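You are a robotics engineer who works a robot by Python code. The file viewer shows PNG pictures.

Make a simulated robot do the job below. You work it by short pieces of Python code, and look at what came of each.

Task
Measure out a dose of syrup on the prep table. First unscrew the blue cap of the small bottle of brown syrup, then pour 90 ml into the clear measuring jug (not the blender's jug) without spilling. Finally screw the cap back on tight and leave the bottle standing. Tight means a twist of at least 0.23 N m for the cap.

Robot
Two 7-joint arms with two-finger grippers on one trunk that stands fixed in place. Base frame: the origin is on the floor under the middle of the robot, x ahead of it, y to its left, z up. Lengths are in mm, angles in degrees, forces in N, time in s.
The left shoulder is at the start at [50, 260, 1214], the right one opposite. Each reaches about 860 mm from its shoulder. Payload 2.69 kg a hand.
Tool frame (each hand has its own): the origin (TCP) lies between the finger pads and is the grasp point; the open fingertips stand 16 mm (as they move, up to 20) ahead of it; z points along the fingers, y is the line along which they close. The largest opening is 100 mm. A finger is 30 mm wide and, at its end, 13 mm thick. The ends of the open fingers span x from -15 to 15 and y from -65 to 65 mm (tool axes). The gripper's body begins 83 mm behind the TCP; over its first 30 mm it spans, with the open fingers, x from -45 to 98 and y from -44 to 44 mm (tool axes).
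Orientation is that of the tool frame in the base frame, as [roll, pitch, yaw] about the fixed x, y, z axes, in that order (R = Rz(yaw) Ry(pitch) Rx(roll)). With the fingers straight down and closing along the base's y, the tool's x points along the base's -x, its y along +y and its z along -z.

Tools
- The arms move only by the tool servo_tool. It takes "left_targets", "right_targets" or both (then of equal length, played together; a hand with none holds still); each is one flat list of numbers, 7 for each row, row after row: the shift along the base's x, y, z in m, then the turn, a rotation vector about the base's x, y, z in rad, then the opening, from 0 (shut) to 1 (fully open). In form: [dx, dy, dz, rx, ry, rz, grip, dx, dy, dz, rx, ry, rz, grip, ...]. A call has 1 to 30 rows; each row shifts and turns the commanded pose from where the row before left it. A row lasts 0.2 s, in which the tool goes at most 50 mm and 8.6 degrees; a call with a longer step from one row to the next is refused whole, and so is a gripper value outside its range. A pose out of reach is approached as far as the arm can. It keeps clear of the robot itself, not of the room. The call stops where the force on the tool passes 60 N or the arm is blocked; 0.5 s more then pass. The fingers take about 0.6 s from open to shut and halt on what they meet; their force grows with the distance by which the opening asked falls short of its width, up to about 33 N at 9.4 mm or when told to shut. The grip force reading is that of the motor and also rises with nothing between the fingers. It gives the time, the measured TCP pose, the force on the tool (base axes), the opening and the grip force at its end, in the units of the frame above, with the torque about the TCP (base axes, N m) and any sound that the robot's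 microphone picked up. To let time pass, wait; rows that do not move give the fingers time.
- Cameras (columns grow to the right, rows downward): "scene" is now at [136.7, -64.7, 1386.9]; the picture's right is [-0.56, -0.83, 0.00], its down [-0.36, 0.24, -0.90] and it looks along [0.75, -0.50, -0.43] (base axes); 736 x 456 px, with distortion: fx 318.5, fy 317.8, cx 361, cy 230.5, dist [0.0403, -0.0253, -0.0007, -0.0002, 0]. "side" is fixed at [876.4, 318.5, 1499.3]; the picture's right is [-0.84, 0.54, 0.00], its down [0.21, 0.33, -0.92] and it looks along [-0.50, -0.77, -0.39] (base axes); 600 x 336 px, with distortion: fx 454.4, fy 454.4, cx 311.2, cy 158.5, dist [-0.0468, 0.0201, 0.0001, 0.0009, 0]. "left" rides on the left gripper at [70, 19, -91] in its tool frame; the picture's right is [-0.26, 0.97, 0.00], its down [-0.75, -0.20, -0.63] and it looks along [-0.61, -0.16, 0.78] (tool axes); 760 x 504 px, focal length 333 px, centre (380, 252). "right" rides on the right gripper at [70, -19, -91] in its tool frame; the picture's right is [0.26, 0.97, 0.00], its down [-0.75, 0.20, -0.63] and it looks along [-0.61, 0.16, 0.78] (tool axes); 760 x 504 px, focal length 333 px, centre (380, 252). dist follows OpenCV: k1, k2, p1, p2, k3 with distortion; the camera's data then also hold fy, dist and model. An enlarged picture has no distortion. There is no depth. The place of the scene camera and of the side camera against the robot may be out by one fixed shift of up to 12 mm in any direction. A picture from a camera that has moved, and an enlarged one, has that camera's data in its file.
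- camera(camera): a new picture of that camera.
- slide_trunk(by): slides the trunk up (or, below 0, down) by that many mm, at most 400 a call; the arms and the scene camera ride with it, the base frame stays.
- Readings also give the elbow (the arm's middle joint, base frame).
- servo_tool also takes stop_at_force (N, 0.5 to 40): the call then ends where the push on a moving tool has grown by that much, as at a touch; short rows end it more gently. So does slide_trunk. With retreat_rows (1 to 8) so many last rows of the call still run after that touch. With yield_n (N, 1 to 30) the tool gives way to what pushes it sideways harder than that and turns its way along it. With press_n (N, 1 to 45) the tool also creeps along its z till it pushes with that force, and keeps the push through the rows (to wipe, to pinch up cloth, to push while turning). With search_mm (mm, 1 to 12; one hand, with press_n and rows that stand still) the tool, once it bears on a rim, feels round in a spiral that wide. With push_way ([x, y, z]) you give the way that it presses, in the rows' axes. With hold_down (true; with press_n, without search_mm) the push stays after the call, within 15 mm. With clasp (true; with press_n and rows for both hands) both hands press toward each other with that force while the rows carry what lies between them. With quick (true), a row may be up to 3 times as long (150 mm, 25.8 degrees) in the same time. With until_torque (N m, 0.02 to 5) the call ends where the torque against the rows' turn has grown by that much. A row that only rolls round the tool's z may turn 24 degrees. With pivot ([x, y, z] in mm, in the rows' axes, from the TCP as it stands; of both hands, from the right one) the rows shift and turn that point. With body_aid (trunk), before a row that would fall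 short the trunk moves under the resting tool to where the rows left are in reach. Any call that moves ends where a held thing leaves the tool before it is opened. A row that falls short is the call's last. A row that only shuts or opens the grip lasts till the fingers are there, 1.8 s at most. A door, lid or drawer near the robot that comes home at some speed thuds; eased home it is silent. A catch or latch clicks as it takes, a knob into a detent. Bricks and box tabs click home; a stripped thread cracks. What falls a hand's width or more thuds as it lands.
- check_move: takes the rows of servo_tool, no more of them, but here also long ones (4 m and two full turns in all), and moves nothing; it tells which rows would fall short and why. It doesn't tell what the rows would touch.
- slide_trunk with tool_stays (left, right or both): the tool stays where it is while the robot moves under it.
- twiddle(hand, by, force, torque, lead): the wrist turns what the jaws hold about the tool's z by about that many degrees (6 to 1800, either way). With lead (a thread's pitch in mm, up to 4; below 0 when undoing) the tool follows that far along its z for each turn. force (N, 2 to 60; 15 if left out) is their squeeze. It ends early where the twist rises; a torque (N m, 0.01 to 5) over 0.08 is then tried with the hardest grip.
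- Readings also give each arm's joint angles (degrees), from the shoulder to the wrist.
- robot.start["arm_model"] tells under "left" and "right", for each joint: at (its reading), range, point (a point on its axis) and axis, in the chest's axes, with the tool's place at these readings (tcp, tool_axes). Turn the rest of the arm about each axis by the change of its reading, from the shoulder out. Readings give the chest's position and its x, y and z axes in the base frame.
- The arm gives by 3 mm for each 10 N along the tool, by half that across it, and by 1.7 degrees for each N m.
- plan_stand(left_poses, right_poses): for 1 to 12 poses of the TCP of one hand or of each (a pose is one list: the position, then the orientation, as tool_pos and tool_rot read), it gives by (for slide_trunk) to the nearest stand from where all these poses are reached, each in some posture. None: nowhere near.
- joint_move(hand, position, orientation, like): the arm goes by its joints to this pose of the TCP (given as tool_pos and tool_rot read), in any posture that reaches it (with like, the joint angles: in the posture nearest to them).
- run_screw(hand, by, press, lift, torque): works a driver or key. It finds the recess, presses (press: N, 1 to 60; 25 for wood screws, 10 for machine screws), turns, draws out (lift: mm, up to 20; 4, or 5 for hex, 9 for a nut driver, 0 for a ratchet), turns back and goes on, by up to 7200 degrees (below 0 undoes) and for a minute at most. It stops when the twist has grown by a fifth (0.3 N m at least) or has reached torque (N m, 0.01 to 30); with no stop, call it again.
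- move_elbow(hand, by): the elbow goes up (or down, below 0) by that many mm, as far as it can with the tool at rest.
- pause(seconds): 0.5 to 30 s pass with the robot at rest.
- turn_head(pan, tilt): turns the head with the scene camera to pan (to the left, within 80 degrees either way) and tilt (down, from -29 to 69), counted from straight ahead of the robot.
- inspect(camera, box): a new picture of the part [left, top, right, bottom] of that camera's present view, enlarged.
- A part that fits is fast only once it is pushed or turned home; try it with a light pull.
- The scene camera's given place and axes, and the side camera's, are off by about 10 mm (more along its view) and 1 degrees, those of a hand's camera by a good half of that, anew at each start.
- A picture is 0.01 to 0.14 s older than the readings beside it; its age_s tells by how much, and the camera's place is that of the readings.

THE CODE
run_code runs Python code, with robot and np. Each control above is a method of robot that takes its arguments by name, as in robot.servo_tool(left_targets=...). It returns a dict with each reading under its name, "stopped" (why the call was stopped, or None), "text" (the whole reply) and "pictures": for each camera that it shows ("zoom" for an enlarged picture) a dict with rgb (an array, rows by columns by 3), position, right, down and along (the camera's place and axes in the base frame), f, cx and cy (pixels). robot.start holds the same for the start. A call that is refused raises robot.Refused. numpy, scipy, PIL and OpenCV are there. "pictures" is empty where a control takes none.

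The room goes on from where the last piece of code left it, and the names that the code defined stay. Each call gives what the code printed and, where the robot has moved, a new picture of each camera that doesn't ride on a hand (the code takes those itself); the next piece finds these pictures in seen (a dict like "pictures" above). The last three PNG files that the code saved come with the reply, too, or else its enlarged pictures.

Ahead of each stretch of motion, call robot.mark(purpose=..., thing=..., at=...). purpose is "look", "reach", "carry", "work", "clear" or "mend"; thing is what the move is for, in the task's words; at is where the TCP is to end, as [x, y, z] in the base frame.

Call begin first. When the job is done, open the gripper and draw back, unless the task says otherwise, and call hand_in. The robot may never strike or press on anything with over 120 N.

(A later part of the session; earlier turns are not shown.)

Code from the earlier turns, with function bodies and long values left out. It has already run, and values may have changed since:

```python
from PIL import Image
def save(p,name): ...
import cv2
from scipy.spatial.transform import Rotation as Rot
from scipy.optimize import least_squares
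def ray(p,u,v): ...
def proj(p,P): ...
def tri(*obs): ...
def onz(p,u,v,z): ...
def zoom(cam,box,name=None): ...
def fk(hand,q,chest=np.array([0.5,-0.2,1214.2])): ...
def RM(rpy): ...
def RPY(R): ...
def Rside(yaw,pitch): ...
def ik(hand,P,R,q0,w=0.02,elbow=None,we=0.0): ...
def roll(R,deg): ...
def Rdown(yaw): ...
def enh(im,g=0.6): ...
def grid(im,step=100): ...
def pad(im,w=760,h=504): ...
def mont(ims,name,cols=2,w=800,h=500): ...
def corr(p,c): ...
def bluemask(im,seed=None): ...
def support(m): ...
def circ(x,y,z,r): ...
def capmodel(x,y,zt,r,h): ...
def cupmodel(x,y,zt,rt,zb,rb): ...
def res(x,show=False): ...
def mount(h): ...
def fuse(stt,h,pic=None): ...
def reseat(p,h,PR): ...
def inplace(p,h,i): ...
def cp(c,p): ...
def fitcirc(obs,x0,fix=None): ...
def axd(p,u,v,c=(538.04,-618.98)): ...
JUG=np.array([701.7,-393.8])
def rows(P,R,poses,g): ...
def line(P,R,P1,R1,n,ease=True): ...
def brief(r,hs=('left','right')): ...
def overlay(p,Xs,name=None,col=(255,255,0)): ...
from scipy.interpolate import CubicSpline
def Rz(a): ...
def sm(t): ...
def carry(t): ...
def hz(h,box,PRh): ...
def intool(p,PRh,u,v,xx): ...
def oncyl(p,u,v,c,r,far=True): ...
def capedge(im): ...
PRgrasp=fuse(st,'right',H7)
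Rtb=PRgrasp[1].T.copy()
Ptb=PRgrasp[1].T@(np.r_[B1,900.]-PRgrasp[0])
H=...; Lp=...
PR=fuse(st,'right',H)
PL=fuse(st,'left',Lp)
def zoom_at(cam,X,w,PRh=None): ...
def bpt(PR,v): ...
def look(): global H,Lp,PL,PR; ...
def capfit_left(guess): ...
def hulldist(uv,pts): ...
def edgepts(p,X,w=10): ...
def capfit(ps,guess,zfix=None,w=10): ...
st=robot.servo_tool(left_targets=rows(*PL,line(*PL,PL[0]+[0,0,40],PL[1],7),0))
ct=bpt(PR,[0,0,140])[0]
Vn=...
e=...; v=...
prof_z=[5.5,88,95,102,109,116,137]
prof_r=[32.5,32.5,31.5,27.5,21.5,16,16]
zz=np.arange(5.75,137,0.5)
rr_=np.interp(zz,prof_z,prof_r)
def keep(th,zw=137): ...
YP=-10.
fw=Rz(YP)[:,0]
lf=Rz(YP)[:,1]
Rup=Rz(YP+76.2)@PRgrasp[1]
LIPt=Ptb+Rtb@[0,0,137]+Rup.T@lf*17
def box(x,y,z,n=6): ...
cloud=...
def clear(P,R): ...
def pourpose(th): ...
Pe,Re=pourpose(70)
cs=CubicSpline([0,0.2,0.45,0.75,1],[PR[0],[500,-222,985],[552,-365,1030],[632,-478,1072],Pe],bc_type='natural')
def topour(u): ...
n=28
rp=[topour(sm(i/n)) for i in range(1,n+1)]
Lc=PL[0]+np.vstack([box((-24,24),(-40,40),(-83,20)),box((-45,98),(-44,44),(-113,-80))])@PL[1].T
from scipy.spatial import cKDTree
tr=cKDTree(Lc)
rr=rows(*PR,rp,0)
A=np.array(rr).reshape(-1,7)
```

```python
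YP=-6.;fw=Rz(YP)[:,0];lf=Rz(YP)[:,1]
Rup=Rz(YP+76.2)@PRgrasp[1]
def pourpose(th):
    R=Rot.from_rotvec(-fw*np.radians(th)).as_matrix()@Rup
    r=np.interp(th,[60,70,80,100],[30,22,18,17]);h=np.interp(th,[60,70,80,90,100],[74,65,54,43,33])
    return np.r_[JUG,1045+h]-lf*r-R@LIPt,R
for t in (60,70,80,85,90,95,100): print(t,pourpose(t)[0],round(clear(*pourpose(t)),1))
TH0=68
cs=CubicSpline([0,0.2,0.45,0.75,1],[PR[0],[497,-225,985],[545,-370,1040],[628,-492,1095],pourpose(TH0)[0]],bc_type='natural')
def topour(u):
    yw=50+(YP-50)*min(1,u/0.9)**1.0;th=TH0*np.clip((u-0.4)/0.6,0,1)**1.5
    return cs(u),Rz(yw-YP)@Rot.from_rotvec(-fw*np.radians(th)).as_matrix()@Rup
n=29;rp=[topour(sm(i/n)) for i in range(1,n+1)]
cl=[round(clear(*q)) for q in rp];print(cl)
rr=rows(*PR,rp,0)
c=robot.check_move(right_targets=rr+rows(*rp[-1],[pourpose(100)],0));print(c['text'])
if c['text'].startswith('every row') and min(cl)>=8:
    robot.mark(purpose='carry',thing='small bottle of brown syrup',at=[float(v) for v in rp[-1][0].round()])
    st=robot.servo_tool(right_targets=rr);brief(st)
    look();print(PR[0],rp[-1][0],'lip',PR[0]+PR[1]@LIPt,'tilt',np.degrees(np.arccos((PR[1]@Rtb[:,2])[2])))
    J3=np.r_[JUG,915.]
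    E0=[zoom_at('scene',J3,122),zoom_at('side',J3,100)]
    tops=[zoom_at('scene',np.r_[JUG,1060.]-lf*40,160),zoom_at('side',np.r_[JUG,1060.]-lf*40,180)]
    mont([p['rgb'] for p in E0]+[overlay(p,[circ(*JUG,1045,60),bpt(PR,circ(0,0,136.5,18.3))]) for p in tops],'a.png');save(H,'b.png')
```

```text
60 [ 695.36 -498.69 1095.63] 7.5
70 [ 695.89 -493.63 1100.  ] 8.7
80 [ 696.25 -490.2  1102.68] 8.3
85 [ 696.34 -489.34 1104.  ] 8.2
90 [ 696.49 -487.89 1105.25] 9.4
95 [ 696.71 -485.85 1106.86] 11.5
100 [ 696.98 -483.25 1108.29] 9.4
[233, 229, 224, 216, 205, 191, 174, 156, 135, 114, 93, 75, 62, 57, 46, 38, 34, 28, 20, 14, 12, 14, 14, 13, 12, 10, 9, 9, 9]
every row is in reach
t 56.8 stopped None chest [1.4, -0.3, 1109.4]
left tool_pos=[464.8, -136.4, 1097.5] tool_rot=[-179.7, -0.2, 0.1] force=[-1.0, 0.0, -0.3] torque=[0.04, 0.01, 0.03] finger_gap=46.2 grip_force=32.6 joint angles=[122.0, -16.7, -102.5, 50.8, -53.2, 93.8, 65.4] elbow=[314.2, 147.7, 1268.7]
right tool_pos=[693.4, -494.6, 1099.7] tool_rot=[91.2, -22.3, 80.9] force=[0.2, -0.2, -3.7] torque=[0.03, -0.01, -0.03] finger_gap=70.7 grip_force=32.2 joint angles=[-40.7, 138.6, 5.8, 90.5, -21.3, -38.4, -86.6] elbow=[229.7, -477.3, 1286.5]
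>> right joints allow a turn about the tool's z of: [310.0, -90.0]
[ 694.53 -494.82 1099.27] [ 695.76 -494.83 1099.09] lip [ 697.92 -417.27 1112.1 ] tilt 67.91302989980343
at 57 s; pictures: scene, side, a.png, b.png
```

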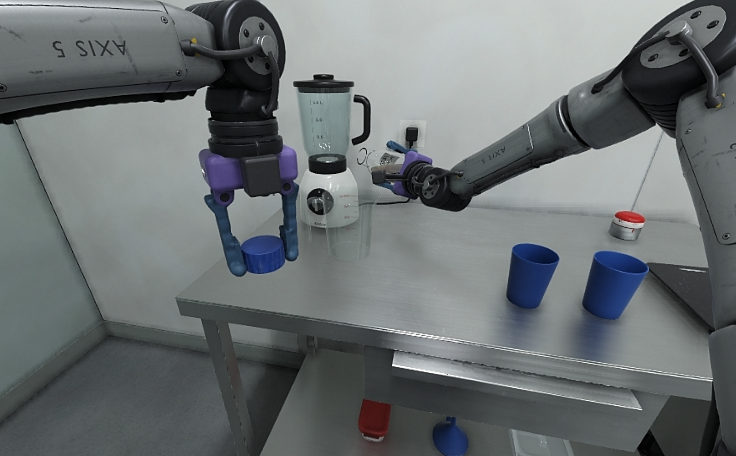

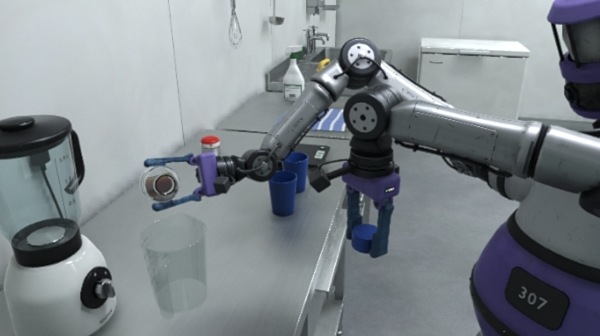

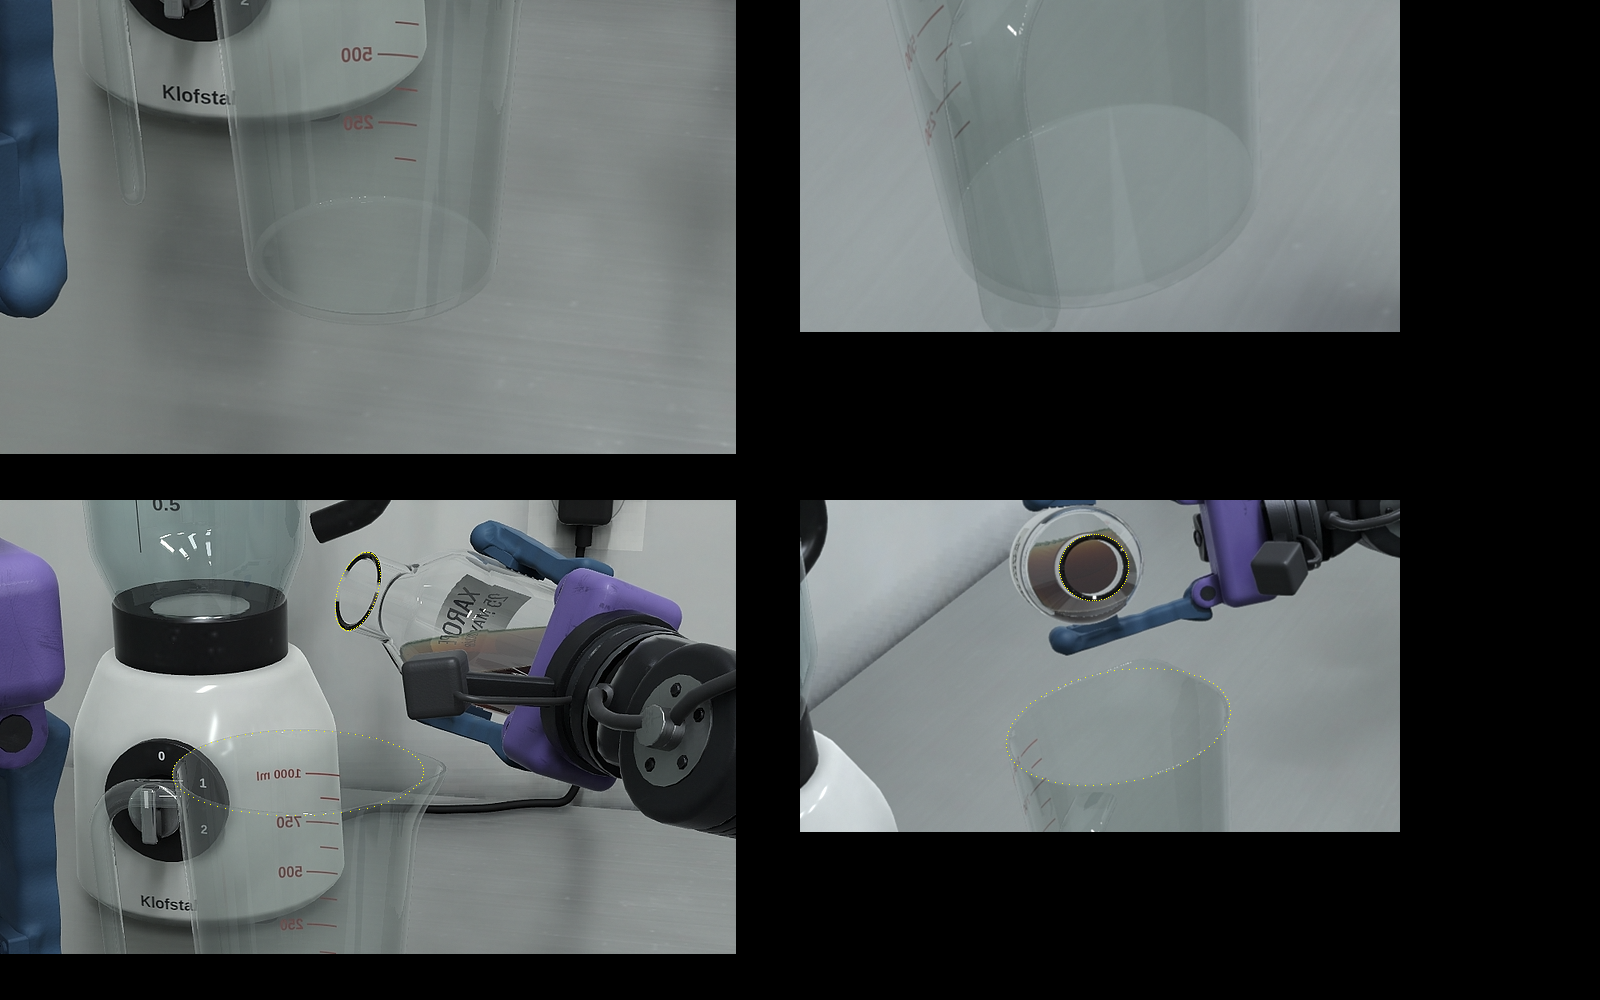

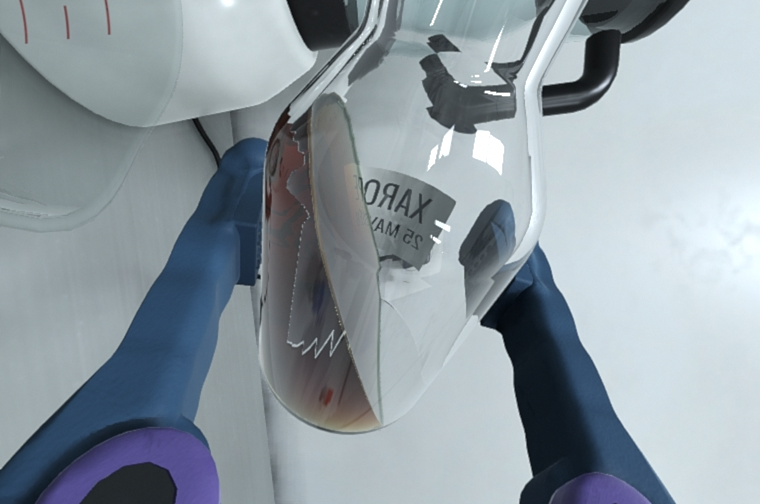

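```python
THc=TH0
def tilt(to,n,hold=0,ease=True):
    global THc,st
    ps=[pourpose(THc+(to-THc)*(sm(i/n) if ease else i/n)) for i in range(1,n+1)]
    st=robot.servo_tool(right_targets=rows(*pourpose(THc),ps+[ps[-1]]*hold,0));THc=to;brief(st,['right'])
def boxfor(cam,X,w):
    p=seen[cam];u,v=proj(cp(cam,p),X)[0];Hh,W=p['rgb'].shape[:2];h=w*Hh/W
    u=np.clip(u,w/2,W-w/2);v=np.clip(v,h/2,Hh-h/2);return [u-w/2,v-h/2,u+w/2,v+h/2]
BX=[('scene',boxfor('scene',J3,122)),('side',boxfor('side',J3,100)),('scene',boxfor('scene',np.r_[JUG,1060.]-lf*40,160))]
mz=[904.1,920.73,936.63,952.04];mv=[0,125,250,375];zofv=np.poly1d(np.polyfit(mv,mz,2))
def rin(z): return 48.2+(z-904.1)*0.075
def pourlook():
    global Q
    Q=[cp(c,zoom(c,b)) for c,b in BX];look()
    print('lip',PR[0]+PR[1]@LIPt,'tilt',np.degrees(np.arccos((PR[1]@Rtb[:,2])[2])),'clear',clear(*PR))
    mont([q['rgb'] for q in Q]+[H['rgb']],'a.png')
robot.mark(purpose='work',thing='pour 90 ml of syrup into the clear measuring jug',at=[float(v) for v in pourpose(93)[0].round()])
tilt(85,15);pourlook()
```

```text
t 60.1 stopped None chest [1.4, -0.0, 1109.3]
right tool_pos=[694.1, -490.9, 1105.1] tool_rot=[90.6, -5.2, 81.2] force=[-0.3, 0.6, -4.9] torque=[0.04, -0.03, 0.02] finger_gap=70.7 grip_force=32.2 joint angles=[-41.5, 134.0, 12.1, 90.8, -18.7, -37.1, -112.6] elbow=[219.6, -492.5, 1272.6]
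>> right joints allow a turn about the tool's z of: [330.0, -80.0]
lip [ 698.44 -412.56 1094.1 ] tilt 84.9822628030217 clear 9.339074135561017
at 60 s; pictures: scene, side, a.png
```

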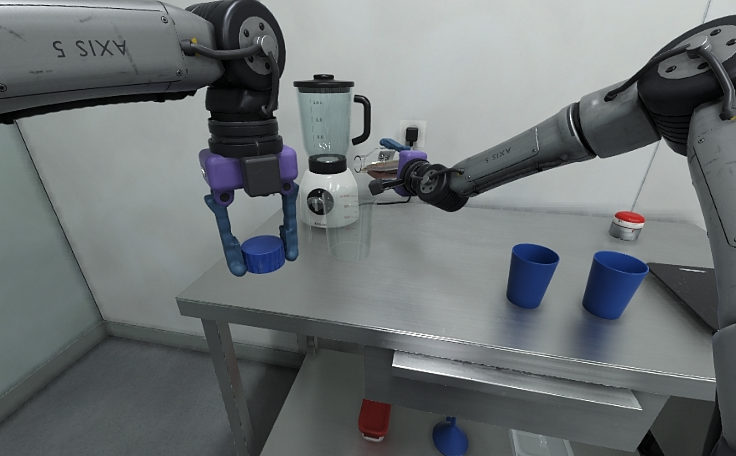

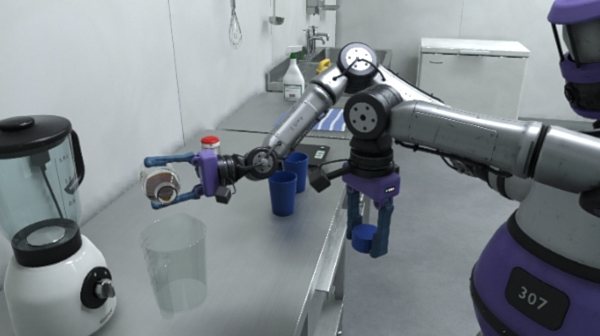

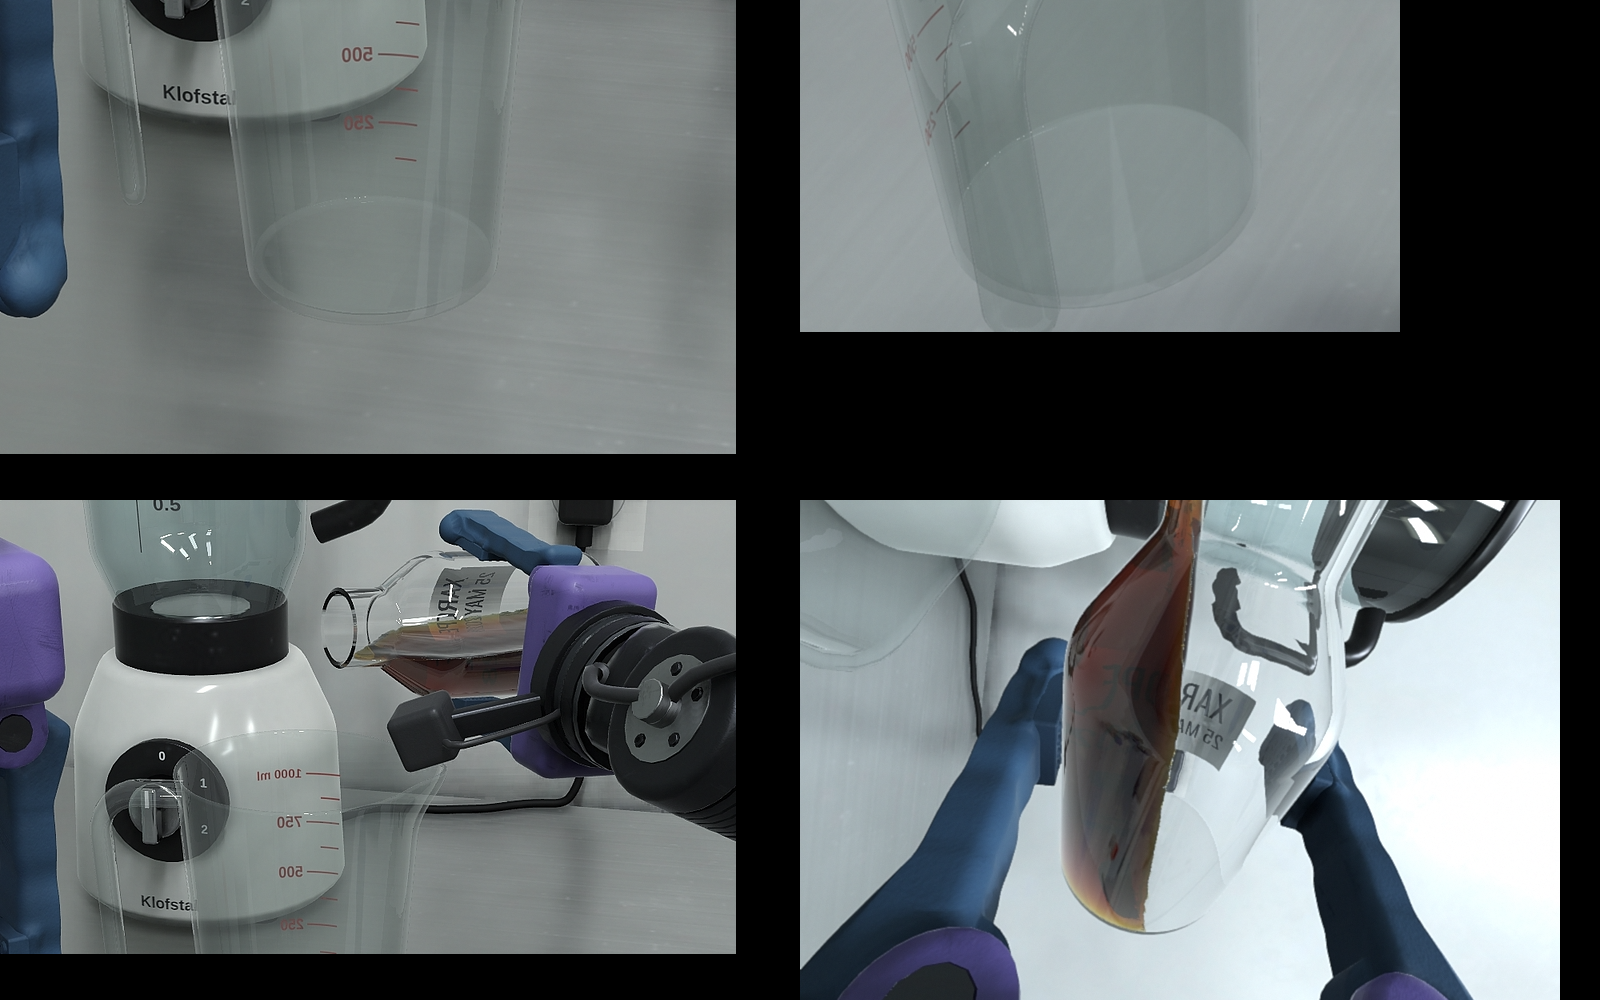

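```python
pourlook();Qprev=Q;mont([q['rgb'] for q in Q]+[H['rgb']],'b.png')
tilt(90,8,3);pourlook()
```

```text
lip [ 698.47 -412.56 1094.04] tilt 84.9801199954118 clear 9.276757760882843
t 66.6 stopped None chest [1.4, -0.1, 1109.0]
right tool_pos=[694.4, -488.7, 1105.0] tool_rot=[89.8, -0.4, 81.1] force=[-0.3, -0.1, -4.2] torque=[0.04, 0.0, 0.02] finger_gap=70.7 grip_force=32.4 joint angles=[-42.2, 133.1, 13.8, 91.1, -18.3, -37.9, -119.3] elbow=[219.1, -493.9, 1268.0]
>> right joints allow a turn about the tool's z of: [330.0, -70.0]
lip [ 698.72 -410.87 1088.15] tilt 89.80856647846994 clear 9.11478417800341
at 67 s; pictures: scene, side, b.png, a.png
```

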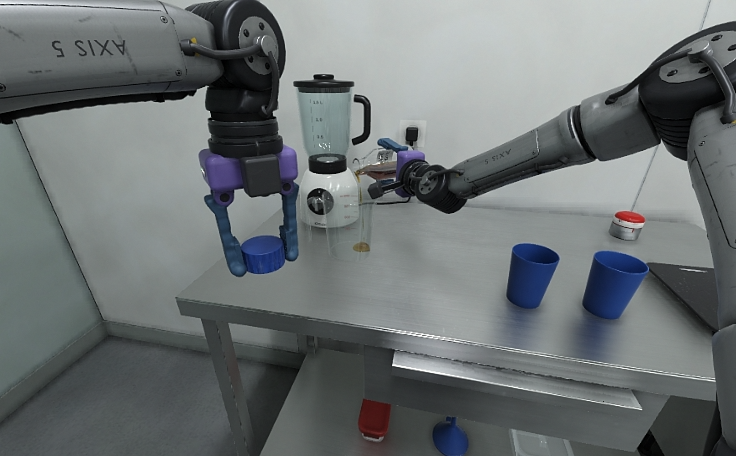

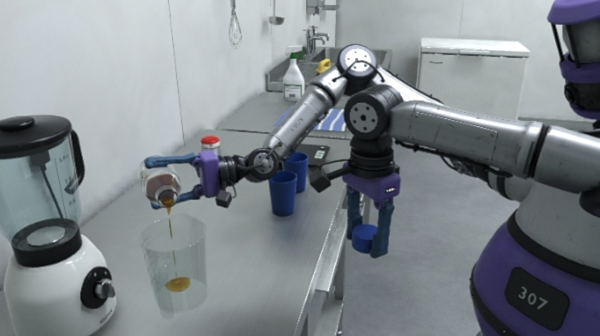

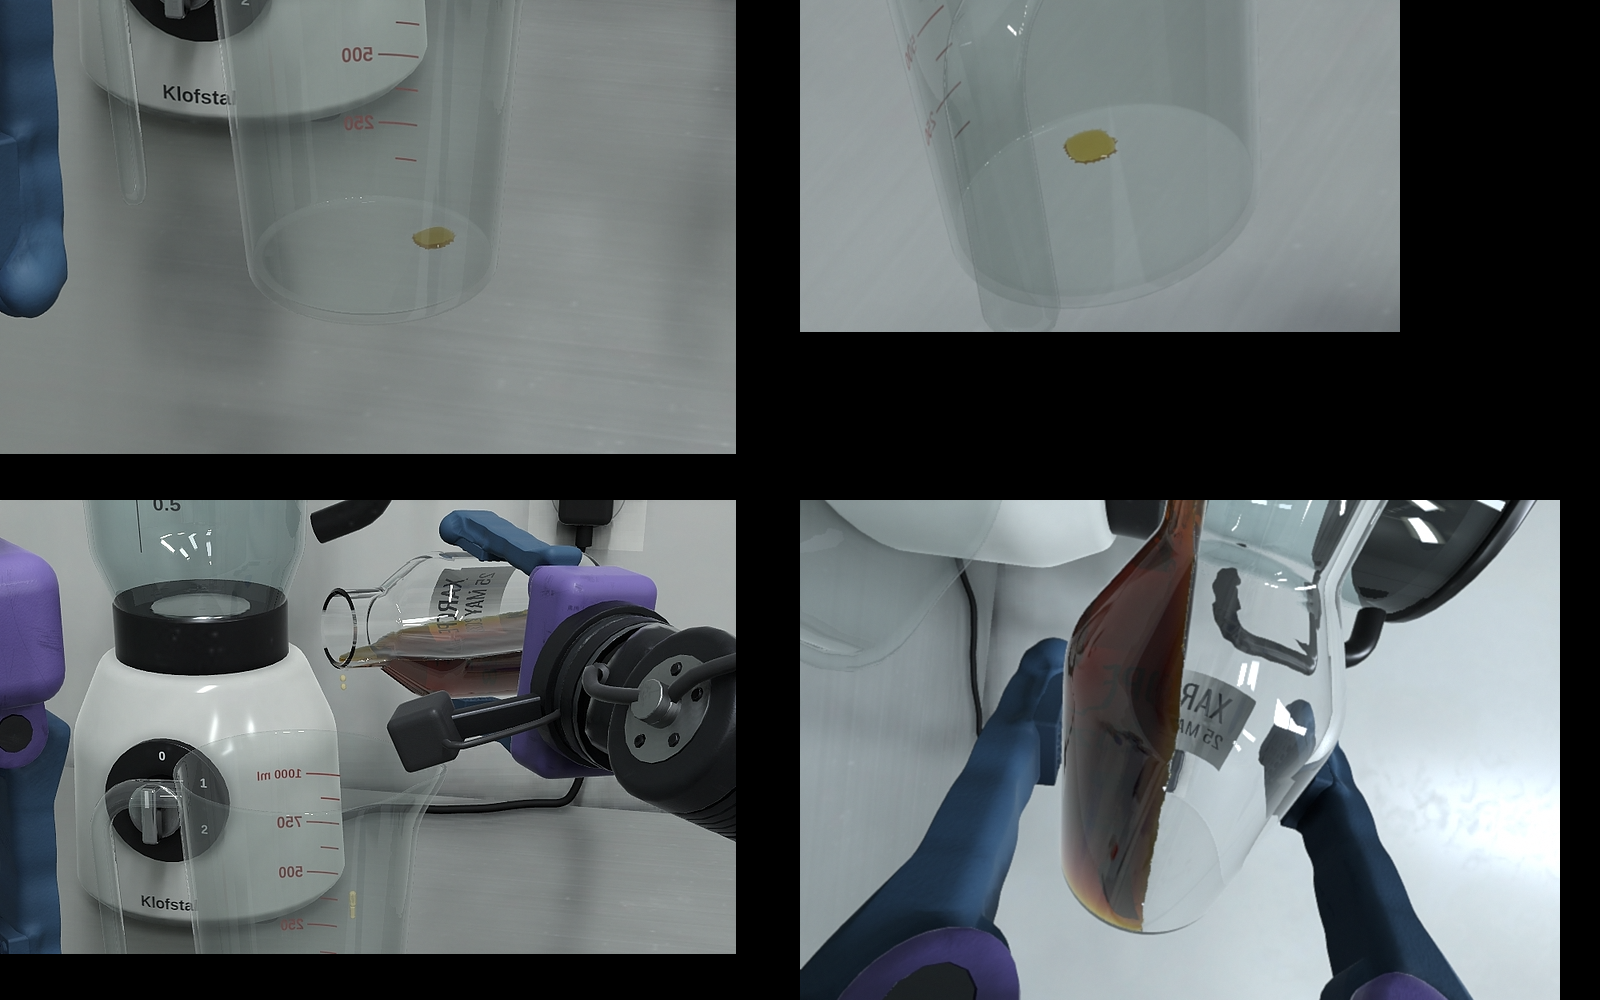

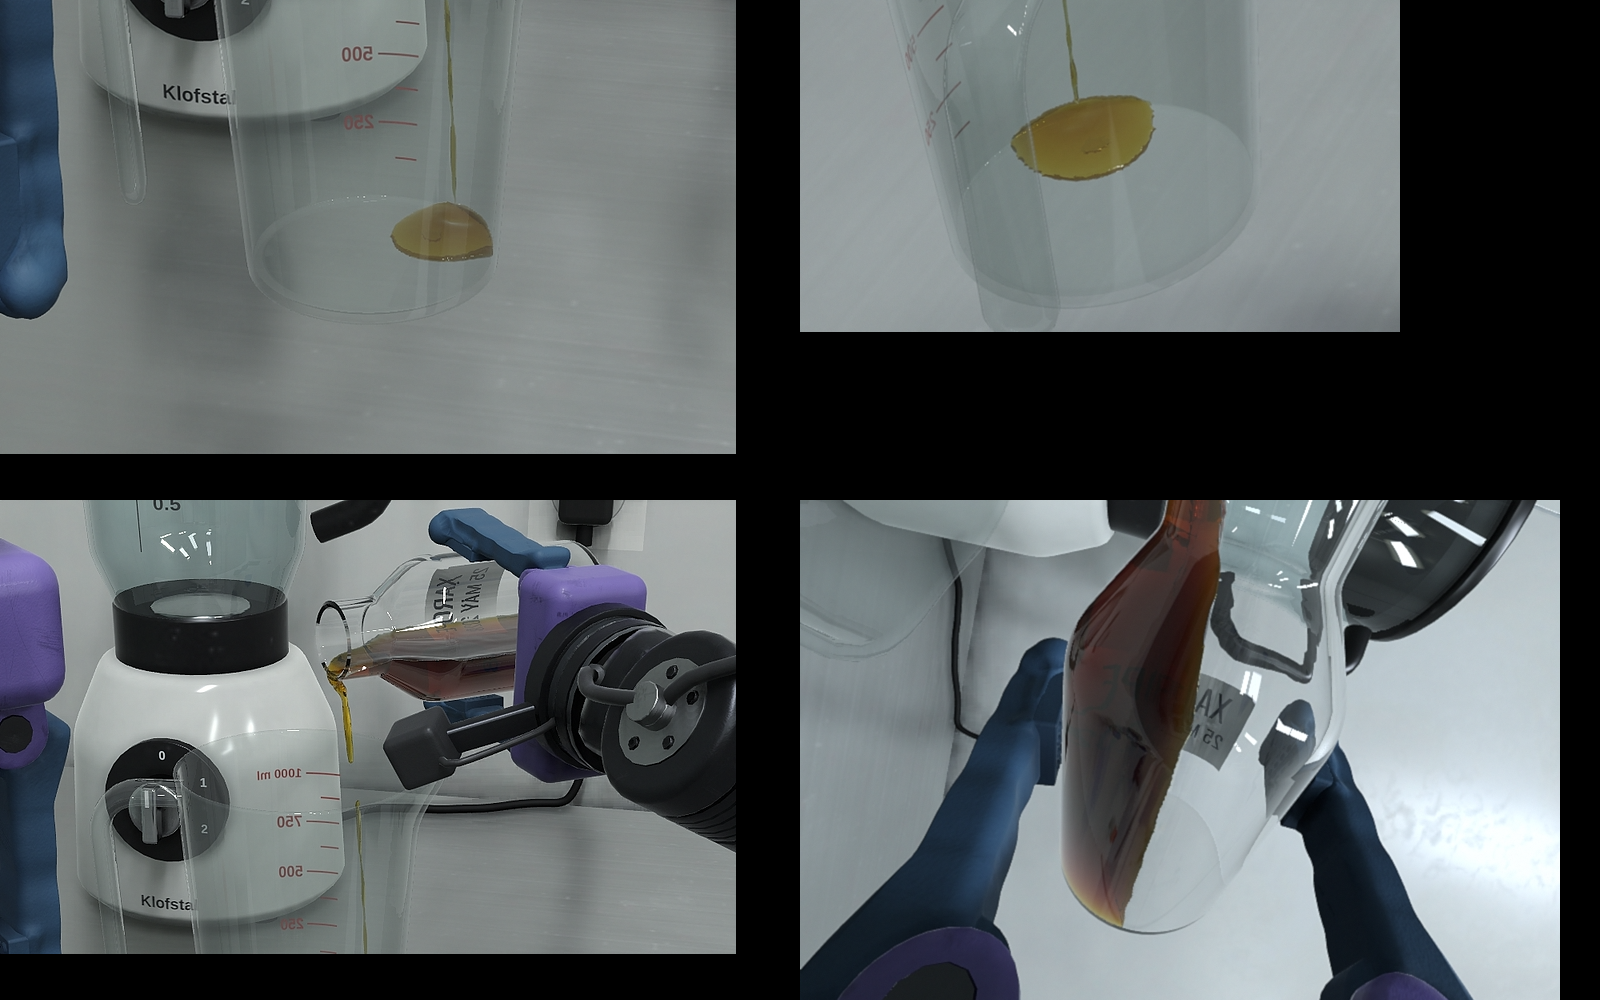

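```python
old=pourpose(THc)
def pourpose(th):
    R=Rot.from_rotvec(-fw*np.radians(th)).as_matrix()@Rup
    r=np.interp(th,[60,70,80,100],[8,2,-3,-3]);h=np.interp(th,[60,70,80,90,100],[78,68,56,44,35])
    return np.r_[JUG,1045+h]-lf*r-fw*3-R@LIPt,R
new=pourpose(91);THc=91
st=robot.servo_tool(right_targets=rows(*old,line(*old,*new,7),0));brief(st,['right']);pourlook()
```

```text
t 70.6 stopped None chest [1.4, 0.1, 1109.5]
right tool_pos=[694.5, -466.7, 1107.2] tool_rot=[89.9, 0.6, 80.9] force=[0.6, 0.2, -2.4] torque=[0.03, -0.02, -0.01] finger_gap=70.7 grip_force=33.0 joint angles=[-42.6, 133.4, 16.3, 93.5, -14.4, -40.0, -125.0] elbow=[220.4, -496.3, 1265.7]
>> right joints allow a turn about the tool's z of: [330.0, -60.0]
lip [ 697.91 -390.22 1088.68] tilt 90.86174678367746 clear 8.832224451449292
at 71 s; pictures: scene, side, a.png
```

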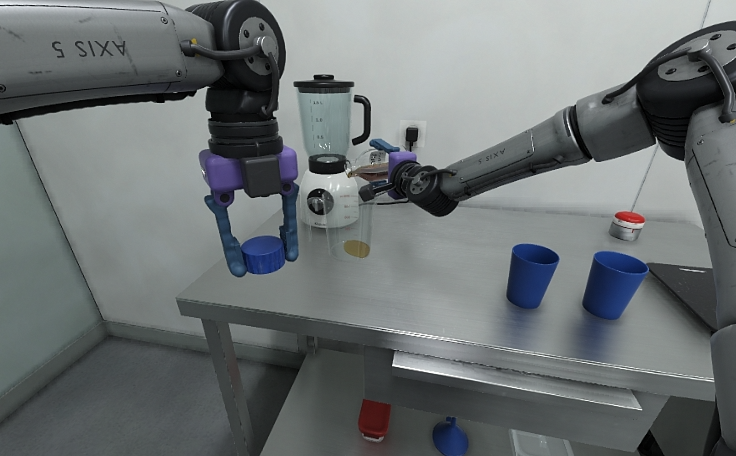

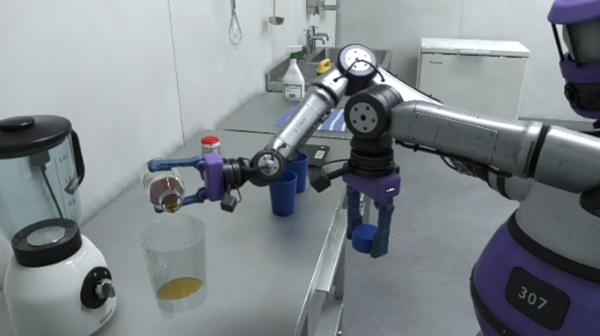

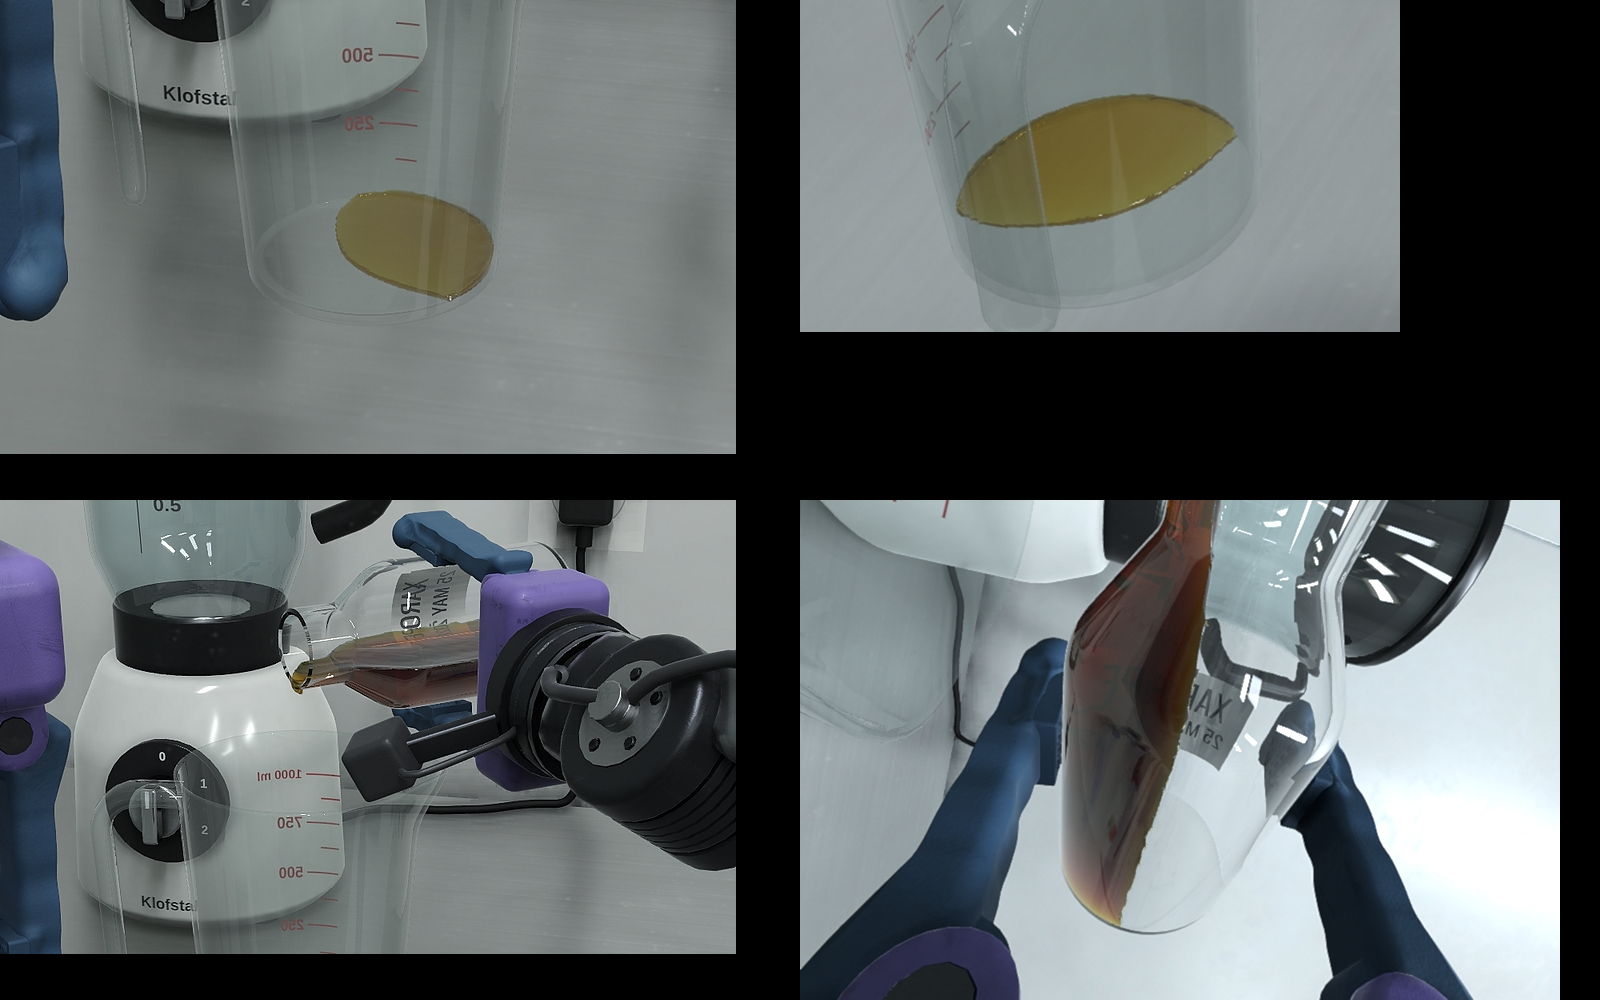

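```python
tilt(95,8,17);pourlook()
```

```text
t 75.7 stopped None chest [1.5, -0.0, 1109.5]
right tool_pos=[694.0, -464.5, 1109.9] tool_rot=[90.0, 4.5, 81.1] force=[-0.7, -0.2, -3.8] torque=[0.01, -0.02, 0.02] finger_gap=70.7 grip_force=32.7 joint angles=[-41.9, 134.9, 14.7, 93.6, -14.2, -40.2, -127.1] elbow=[220.4, -491.1, 1273.3]
>> right joints allow a turn about the tool's z of: [340.0, -60.0]
lip [ 697.73 -389.4  1085.22] tilt 94.73740419588042 clear 9.686806811546148
at 76 s; pictures: scene, side, a.png
```

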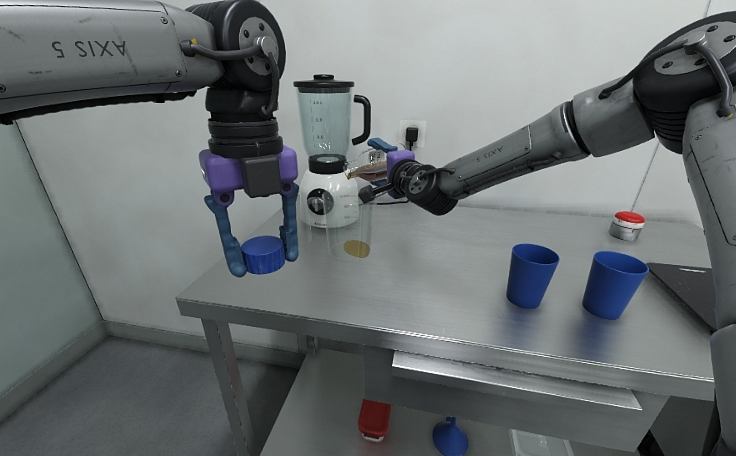

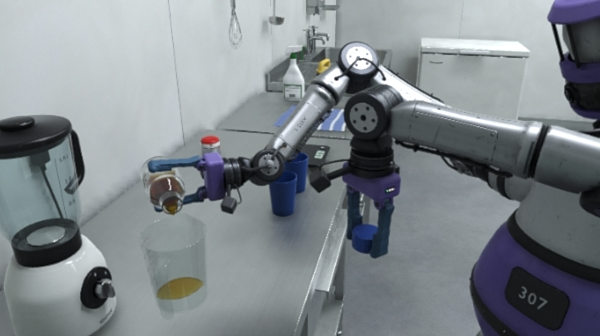

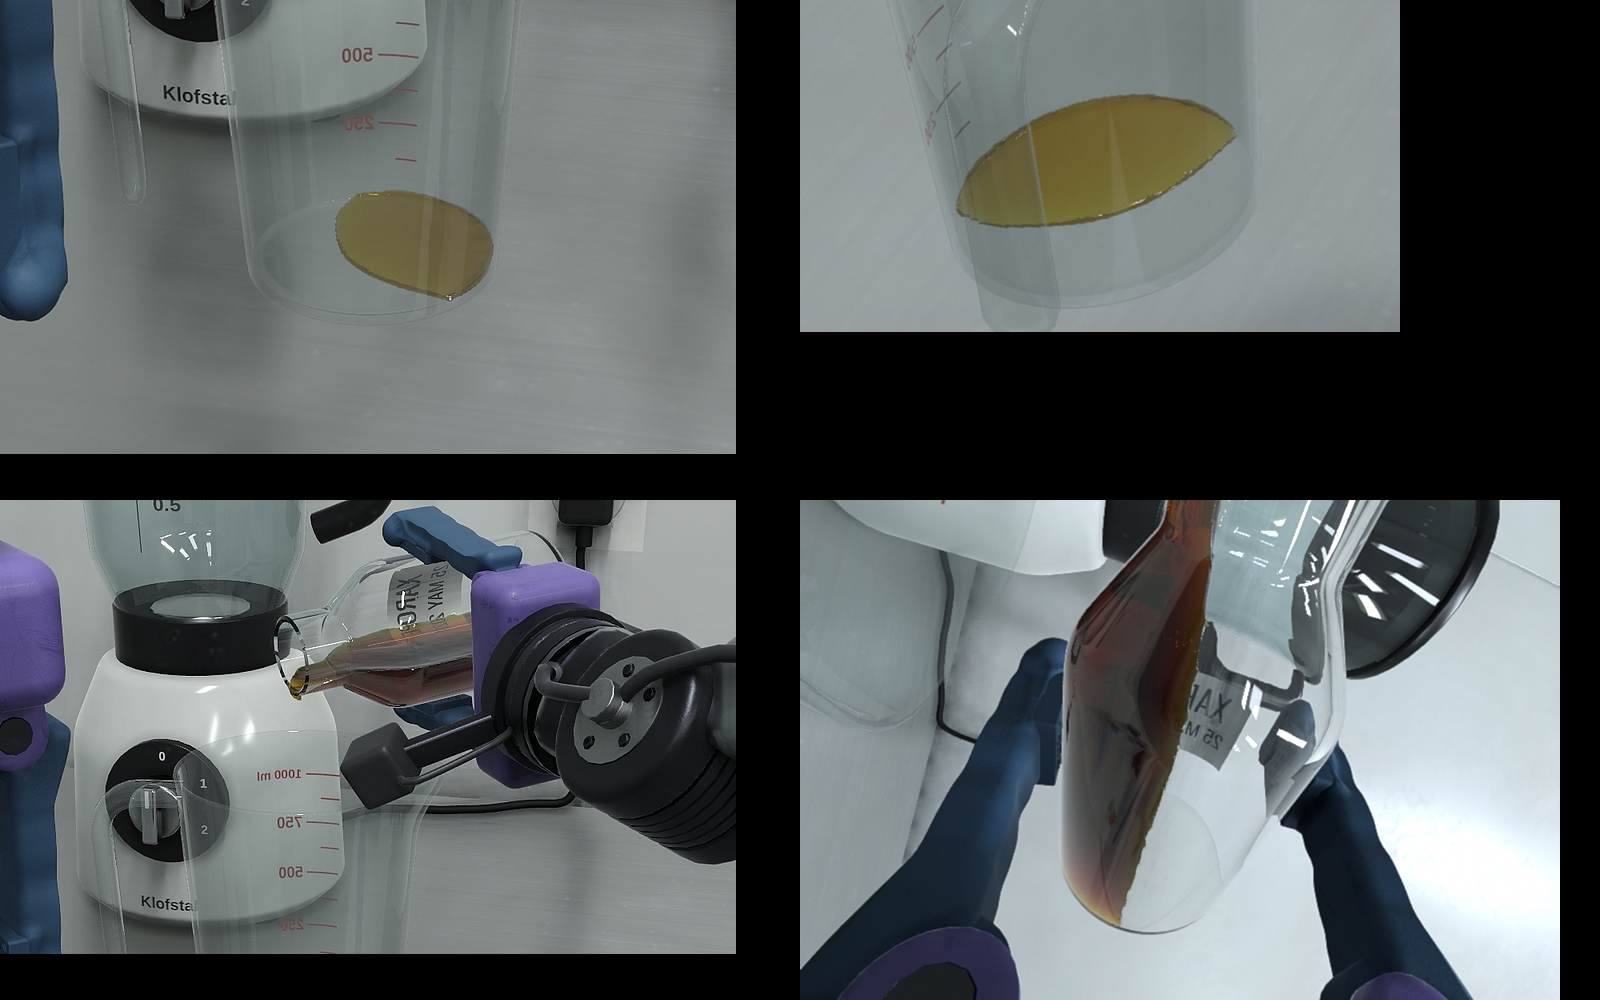

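```python
seq=[]
def snap(): seq.append((st['time_s'],cp('scene',zoom(*BX[0])),cp('scene',zoom(*BX[2]))))
def showseq(name='b.png'):
    Image.fromarray(np.vstack([np.hstack([q[2]['rgb'][40:340,230:540] for q in seq]),np.hstack([q[1]['rgb'][60:340,220:530] for q in seq])])).save(name)
tilt(96,4,1);snap()
for i in range(2):
    st=robot.pause(seconds=1.0);brief(st,['right']);snap()
pourlook();showseq()
```

```text
t 76.8 stopped None chest [1.4, -0.0, 1109.5]
right tool_pos=[693.4, -464.0, 1107.9] tool_rot=[90.0, 5.5, 81.0] force=[-0.1, -0.3, -3.0] torque=[0.0, -0.05, -0.03] finger_gap=70.7 grip_force=32.1 joint angles=[-41.7, 135.2, 14.3, 93.8, -14.2, -40.4, -127.7] elbow=[223.0, -490.7, 1273.4]
>> right joints allow a turn about the tool's z of: [340.0, -60.0]
t 77.8 stopped None chest [1.4, -0.0, 1109.5]
right tool_pos=[693.4, -463.9, 1107.9] tool_rot=[90.0, 5.5, 81.0] force=[0.7, 0.5, -3.4] torque=[0.0, -0.03, 0.03] finger_gap=70.7 grip_force=32.7 joint angles=[-41.7, 135.2, 14.3, 93.8, -14.2, -40.4, -127.6] elbow=[223.0, -490.7, 1273.4]
t 78.8 stopped None chest [1.4, -0.0, 1109.5]
right tool_pos=[693.4, -463.9, 1107.9] tool_rot=[90.0, 5.5, 81.0] force=[0.4, -0.7, -3.6] torque=[-0.03, -0.02, -0.01] finger_gap=70.7 grip_force=32.4 joint angles=[-41.7, 135.2, 14.3, 93.8, -14.2, -40.4, -127.6] elbow=[223.0, -490.7, 1273.4]
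lip [ 696.96 -389.18 1083.54] tilt 95.6788543229359 clear 9.061579614913626
at 79 s; pictures: scene, side, a.png, b.png
```

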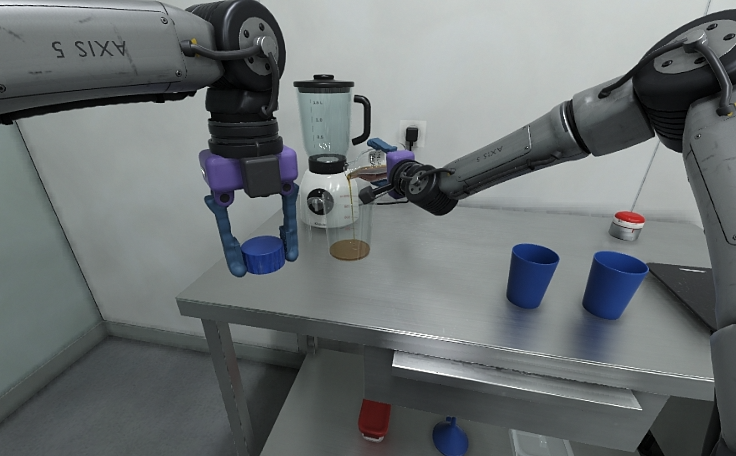

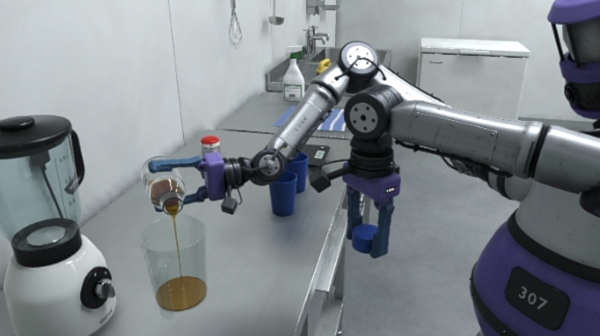

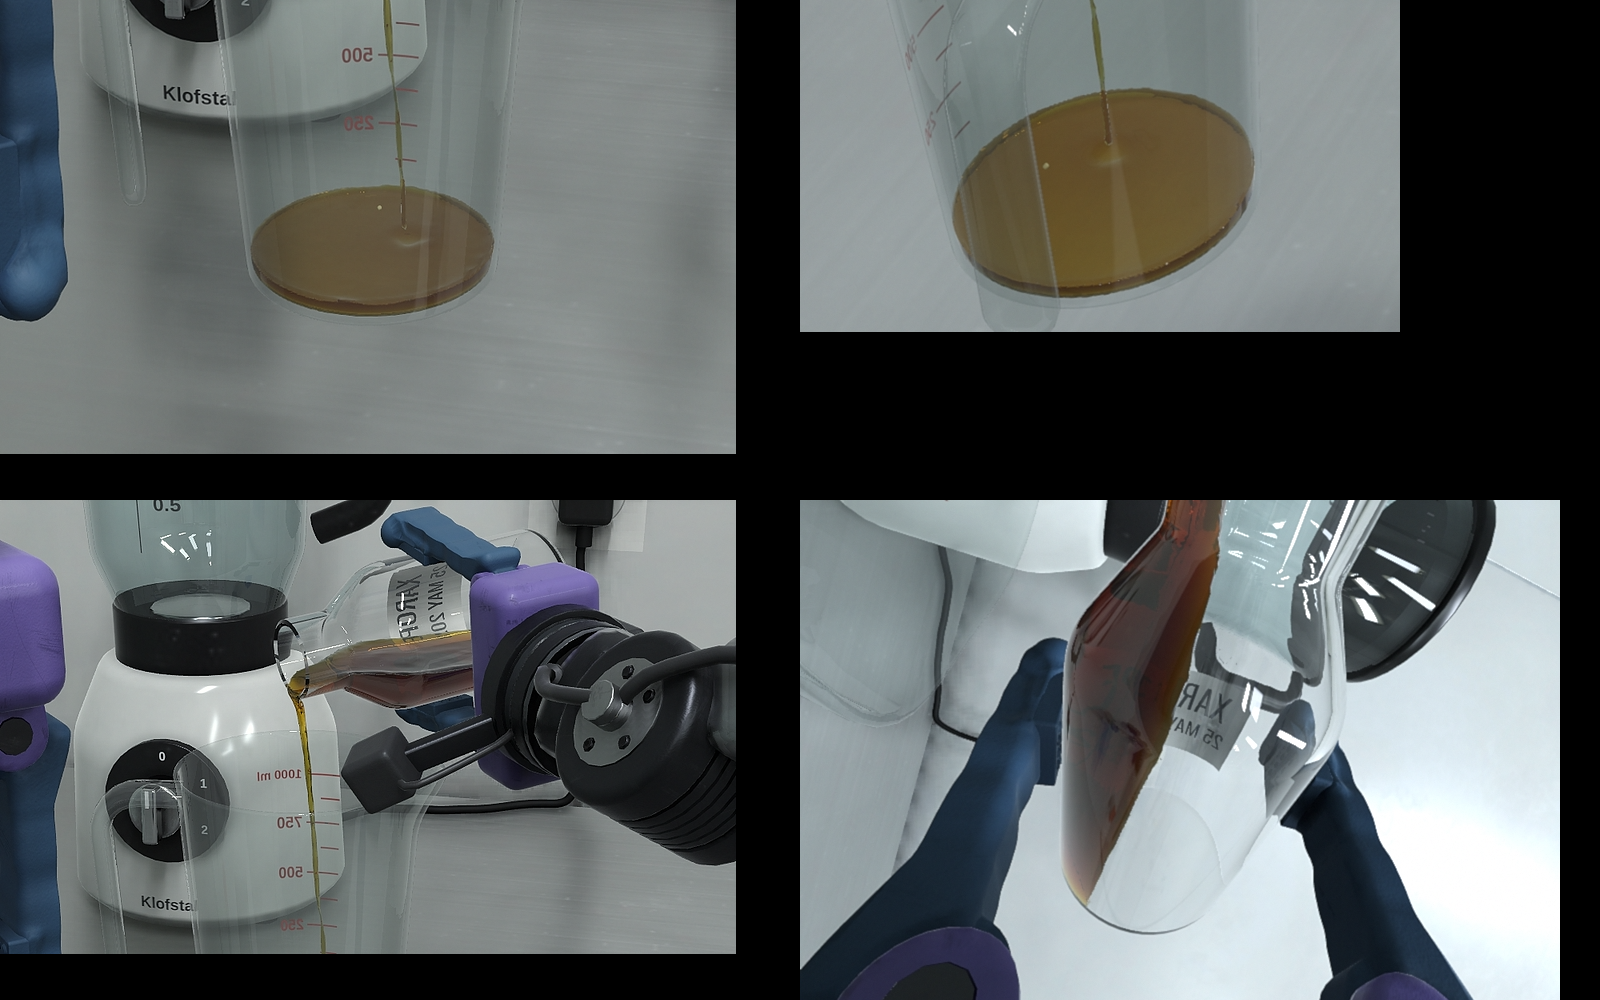

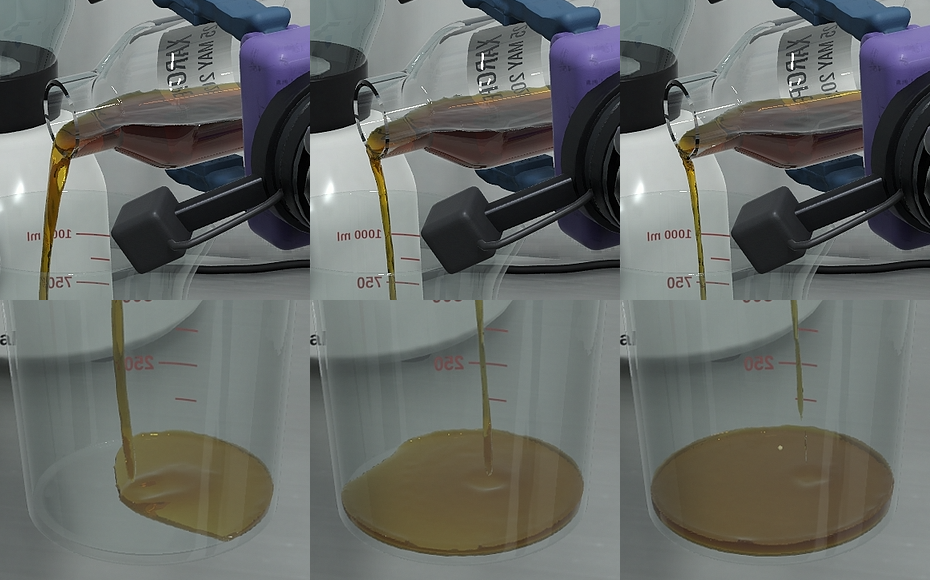

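```python
Qold=Q
Q=[cp(c,zoom(c,b)) for c,b in BX]
def syrmask(im):
    f=cv2.GaussianBlur(im,(0,0),0.7).astype(float);k=(f[...,0]-f[...,2])/(f[...,0]+f[...,2]+1)
    m=(k>0.09).astype(np.uint8);m=cv2.morphologyEx(m,cv2.MORPH_CLOSE,np.ones((5,5),np.uint8))
    m=cv2.morphologyEx(m,cv2.MORPH_OPEN,cv2.getStructuringElement(cv2.MORPH_ELLIPSE,(21,21)))
    cs,_h=cv2.findContours(m,cv2.RETR_EXTERNAL,cv2.CHAIN_APPROX_NONE);return max(cs,key=len)[::4,0].astype(float)
def liq(v): return np.vstack([circ(v[0],v[1],904.1,v[2]),circ(v[0],v[1],904.1+v[3],v[2]+0.075*v[3])])
def level(p):
    E=syrmask(p['rgb']);r=least_squares(lambda v:hulldist(proj(p,liq(v)),E)+0.4,[*JUG,48.2,8],loss='soft_l1',max_nfev=15)
    return r.x,float(np.interp(904.1+r.x[3],mz,mv))
for q in (Qold,Q): print([level(p) for p in q[:2]])
def keep2(th,h):
    th=np.radians(th);lev=max(137*np.cos(th),116*np.cos(th))-16*np.sin(th)+h
    a=np.clip((zz*np.cos(th)-lev)/np.sin(th)/rr_,-1,1)
    return float((rr_**2*(np.arccos(a)-a*np.sqrt(1-a*a))).sum()*0.5/1000)
for h in (3,5,6,7,8): print(h,[(t,round(keep2(t,h))) for t in (85,89.8,95.7,98,100,102,104,106,110)])
mont([overlay(p,[liq(level(p)[0])]) for p in Q[:2]]+[Q[2]['rgb']],'a.png')
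```

```text
[(array([ 701.8 , -394.21,   47.63,    5.62]), 42.269854771618796), (array([ 702.25, -393.26,   47.05,    7.44]), 55.93138937906129)]
[(array([ 697.8 , -391.18,   42.49,    9.82]), 73.78251152432156), (array([ 702.36, -388.57,   42.18,   12.76]), 95.9386426136674)]
3 [(85, 128), (89.8, 85), (95.7, 50), (98, 39), (100, 30), (102, 24), (104, 20), (106, 17), (110, 13)]
5 [(85, 143), (89.8, 98), (95.7, 62), (98, 50), (100, 41), (102, 33), (104, 28), (106, 24), (110, 18)]
6 [(85, 150), (89.8, 105), (95.7, 69), (98, 56), (100, 46), (102, 38), (104, 32), (106, 27), (110, 21)]
7 [(85, 157), (89.8, 112), (95.7, 75), (98, 62), (100, 52), (102, 43), (104, 37), (106, 32), (110, 25)]
8 [(85, 165), (89.8, 119), (95.7, 82), (98, 69), (100, 58), (102, 49), (104, 41), (106, 36), (110, 28)]
at 81 s; pictures: a.png
```

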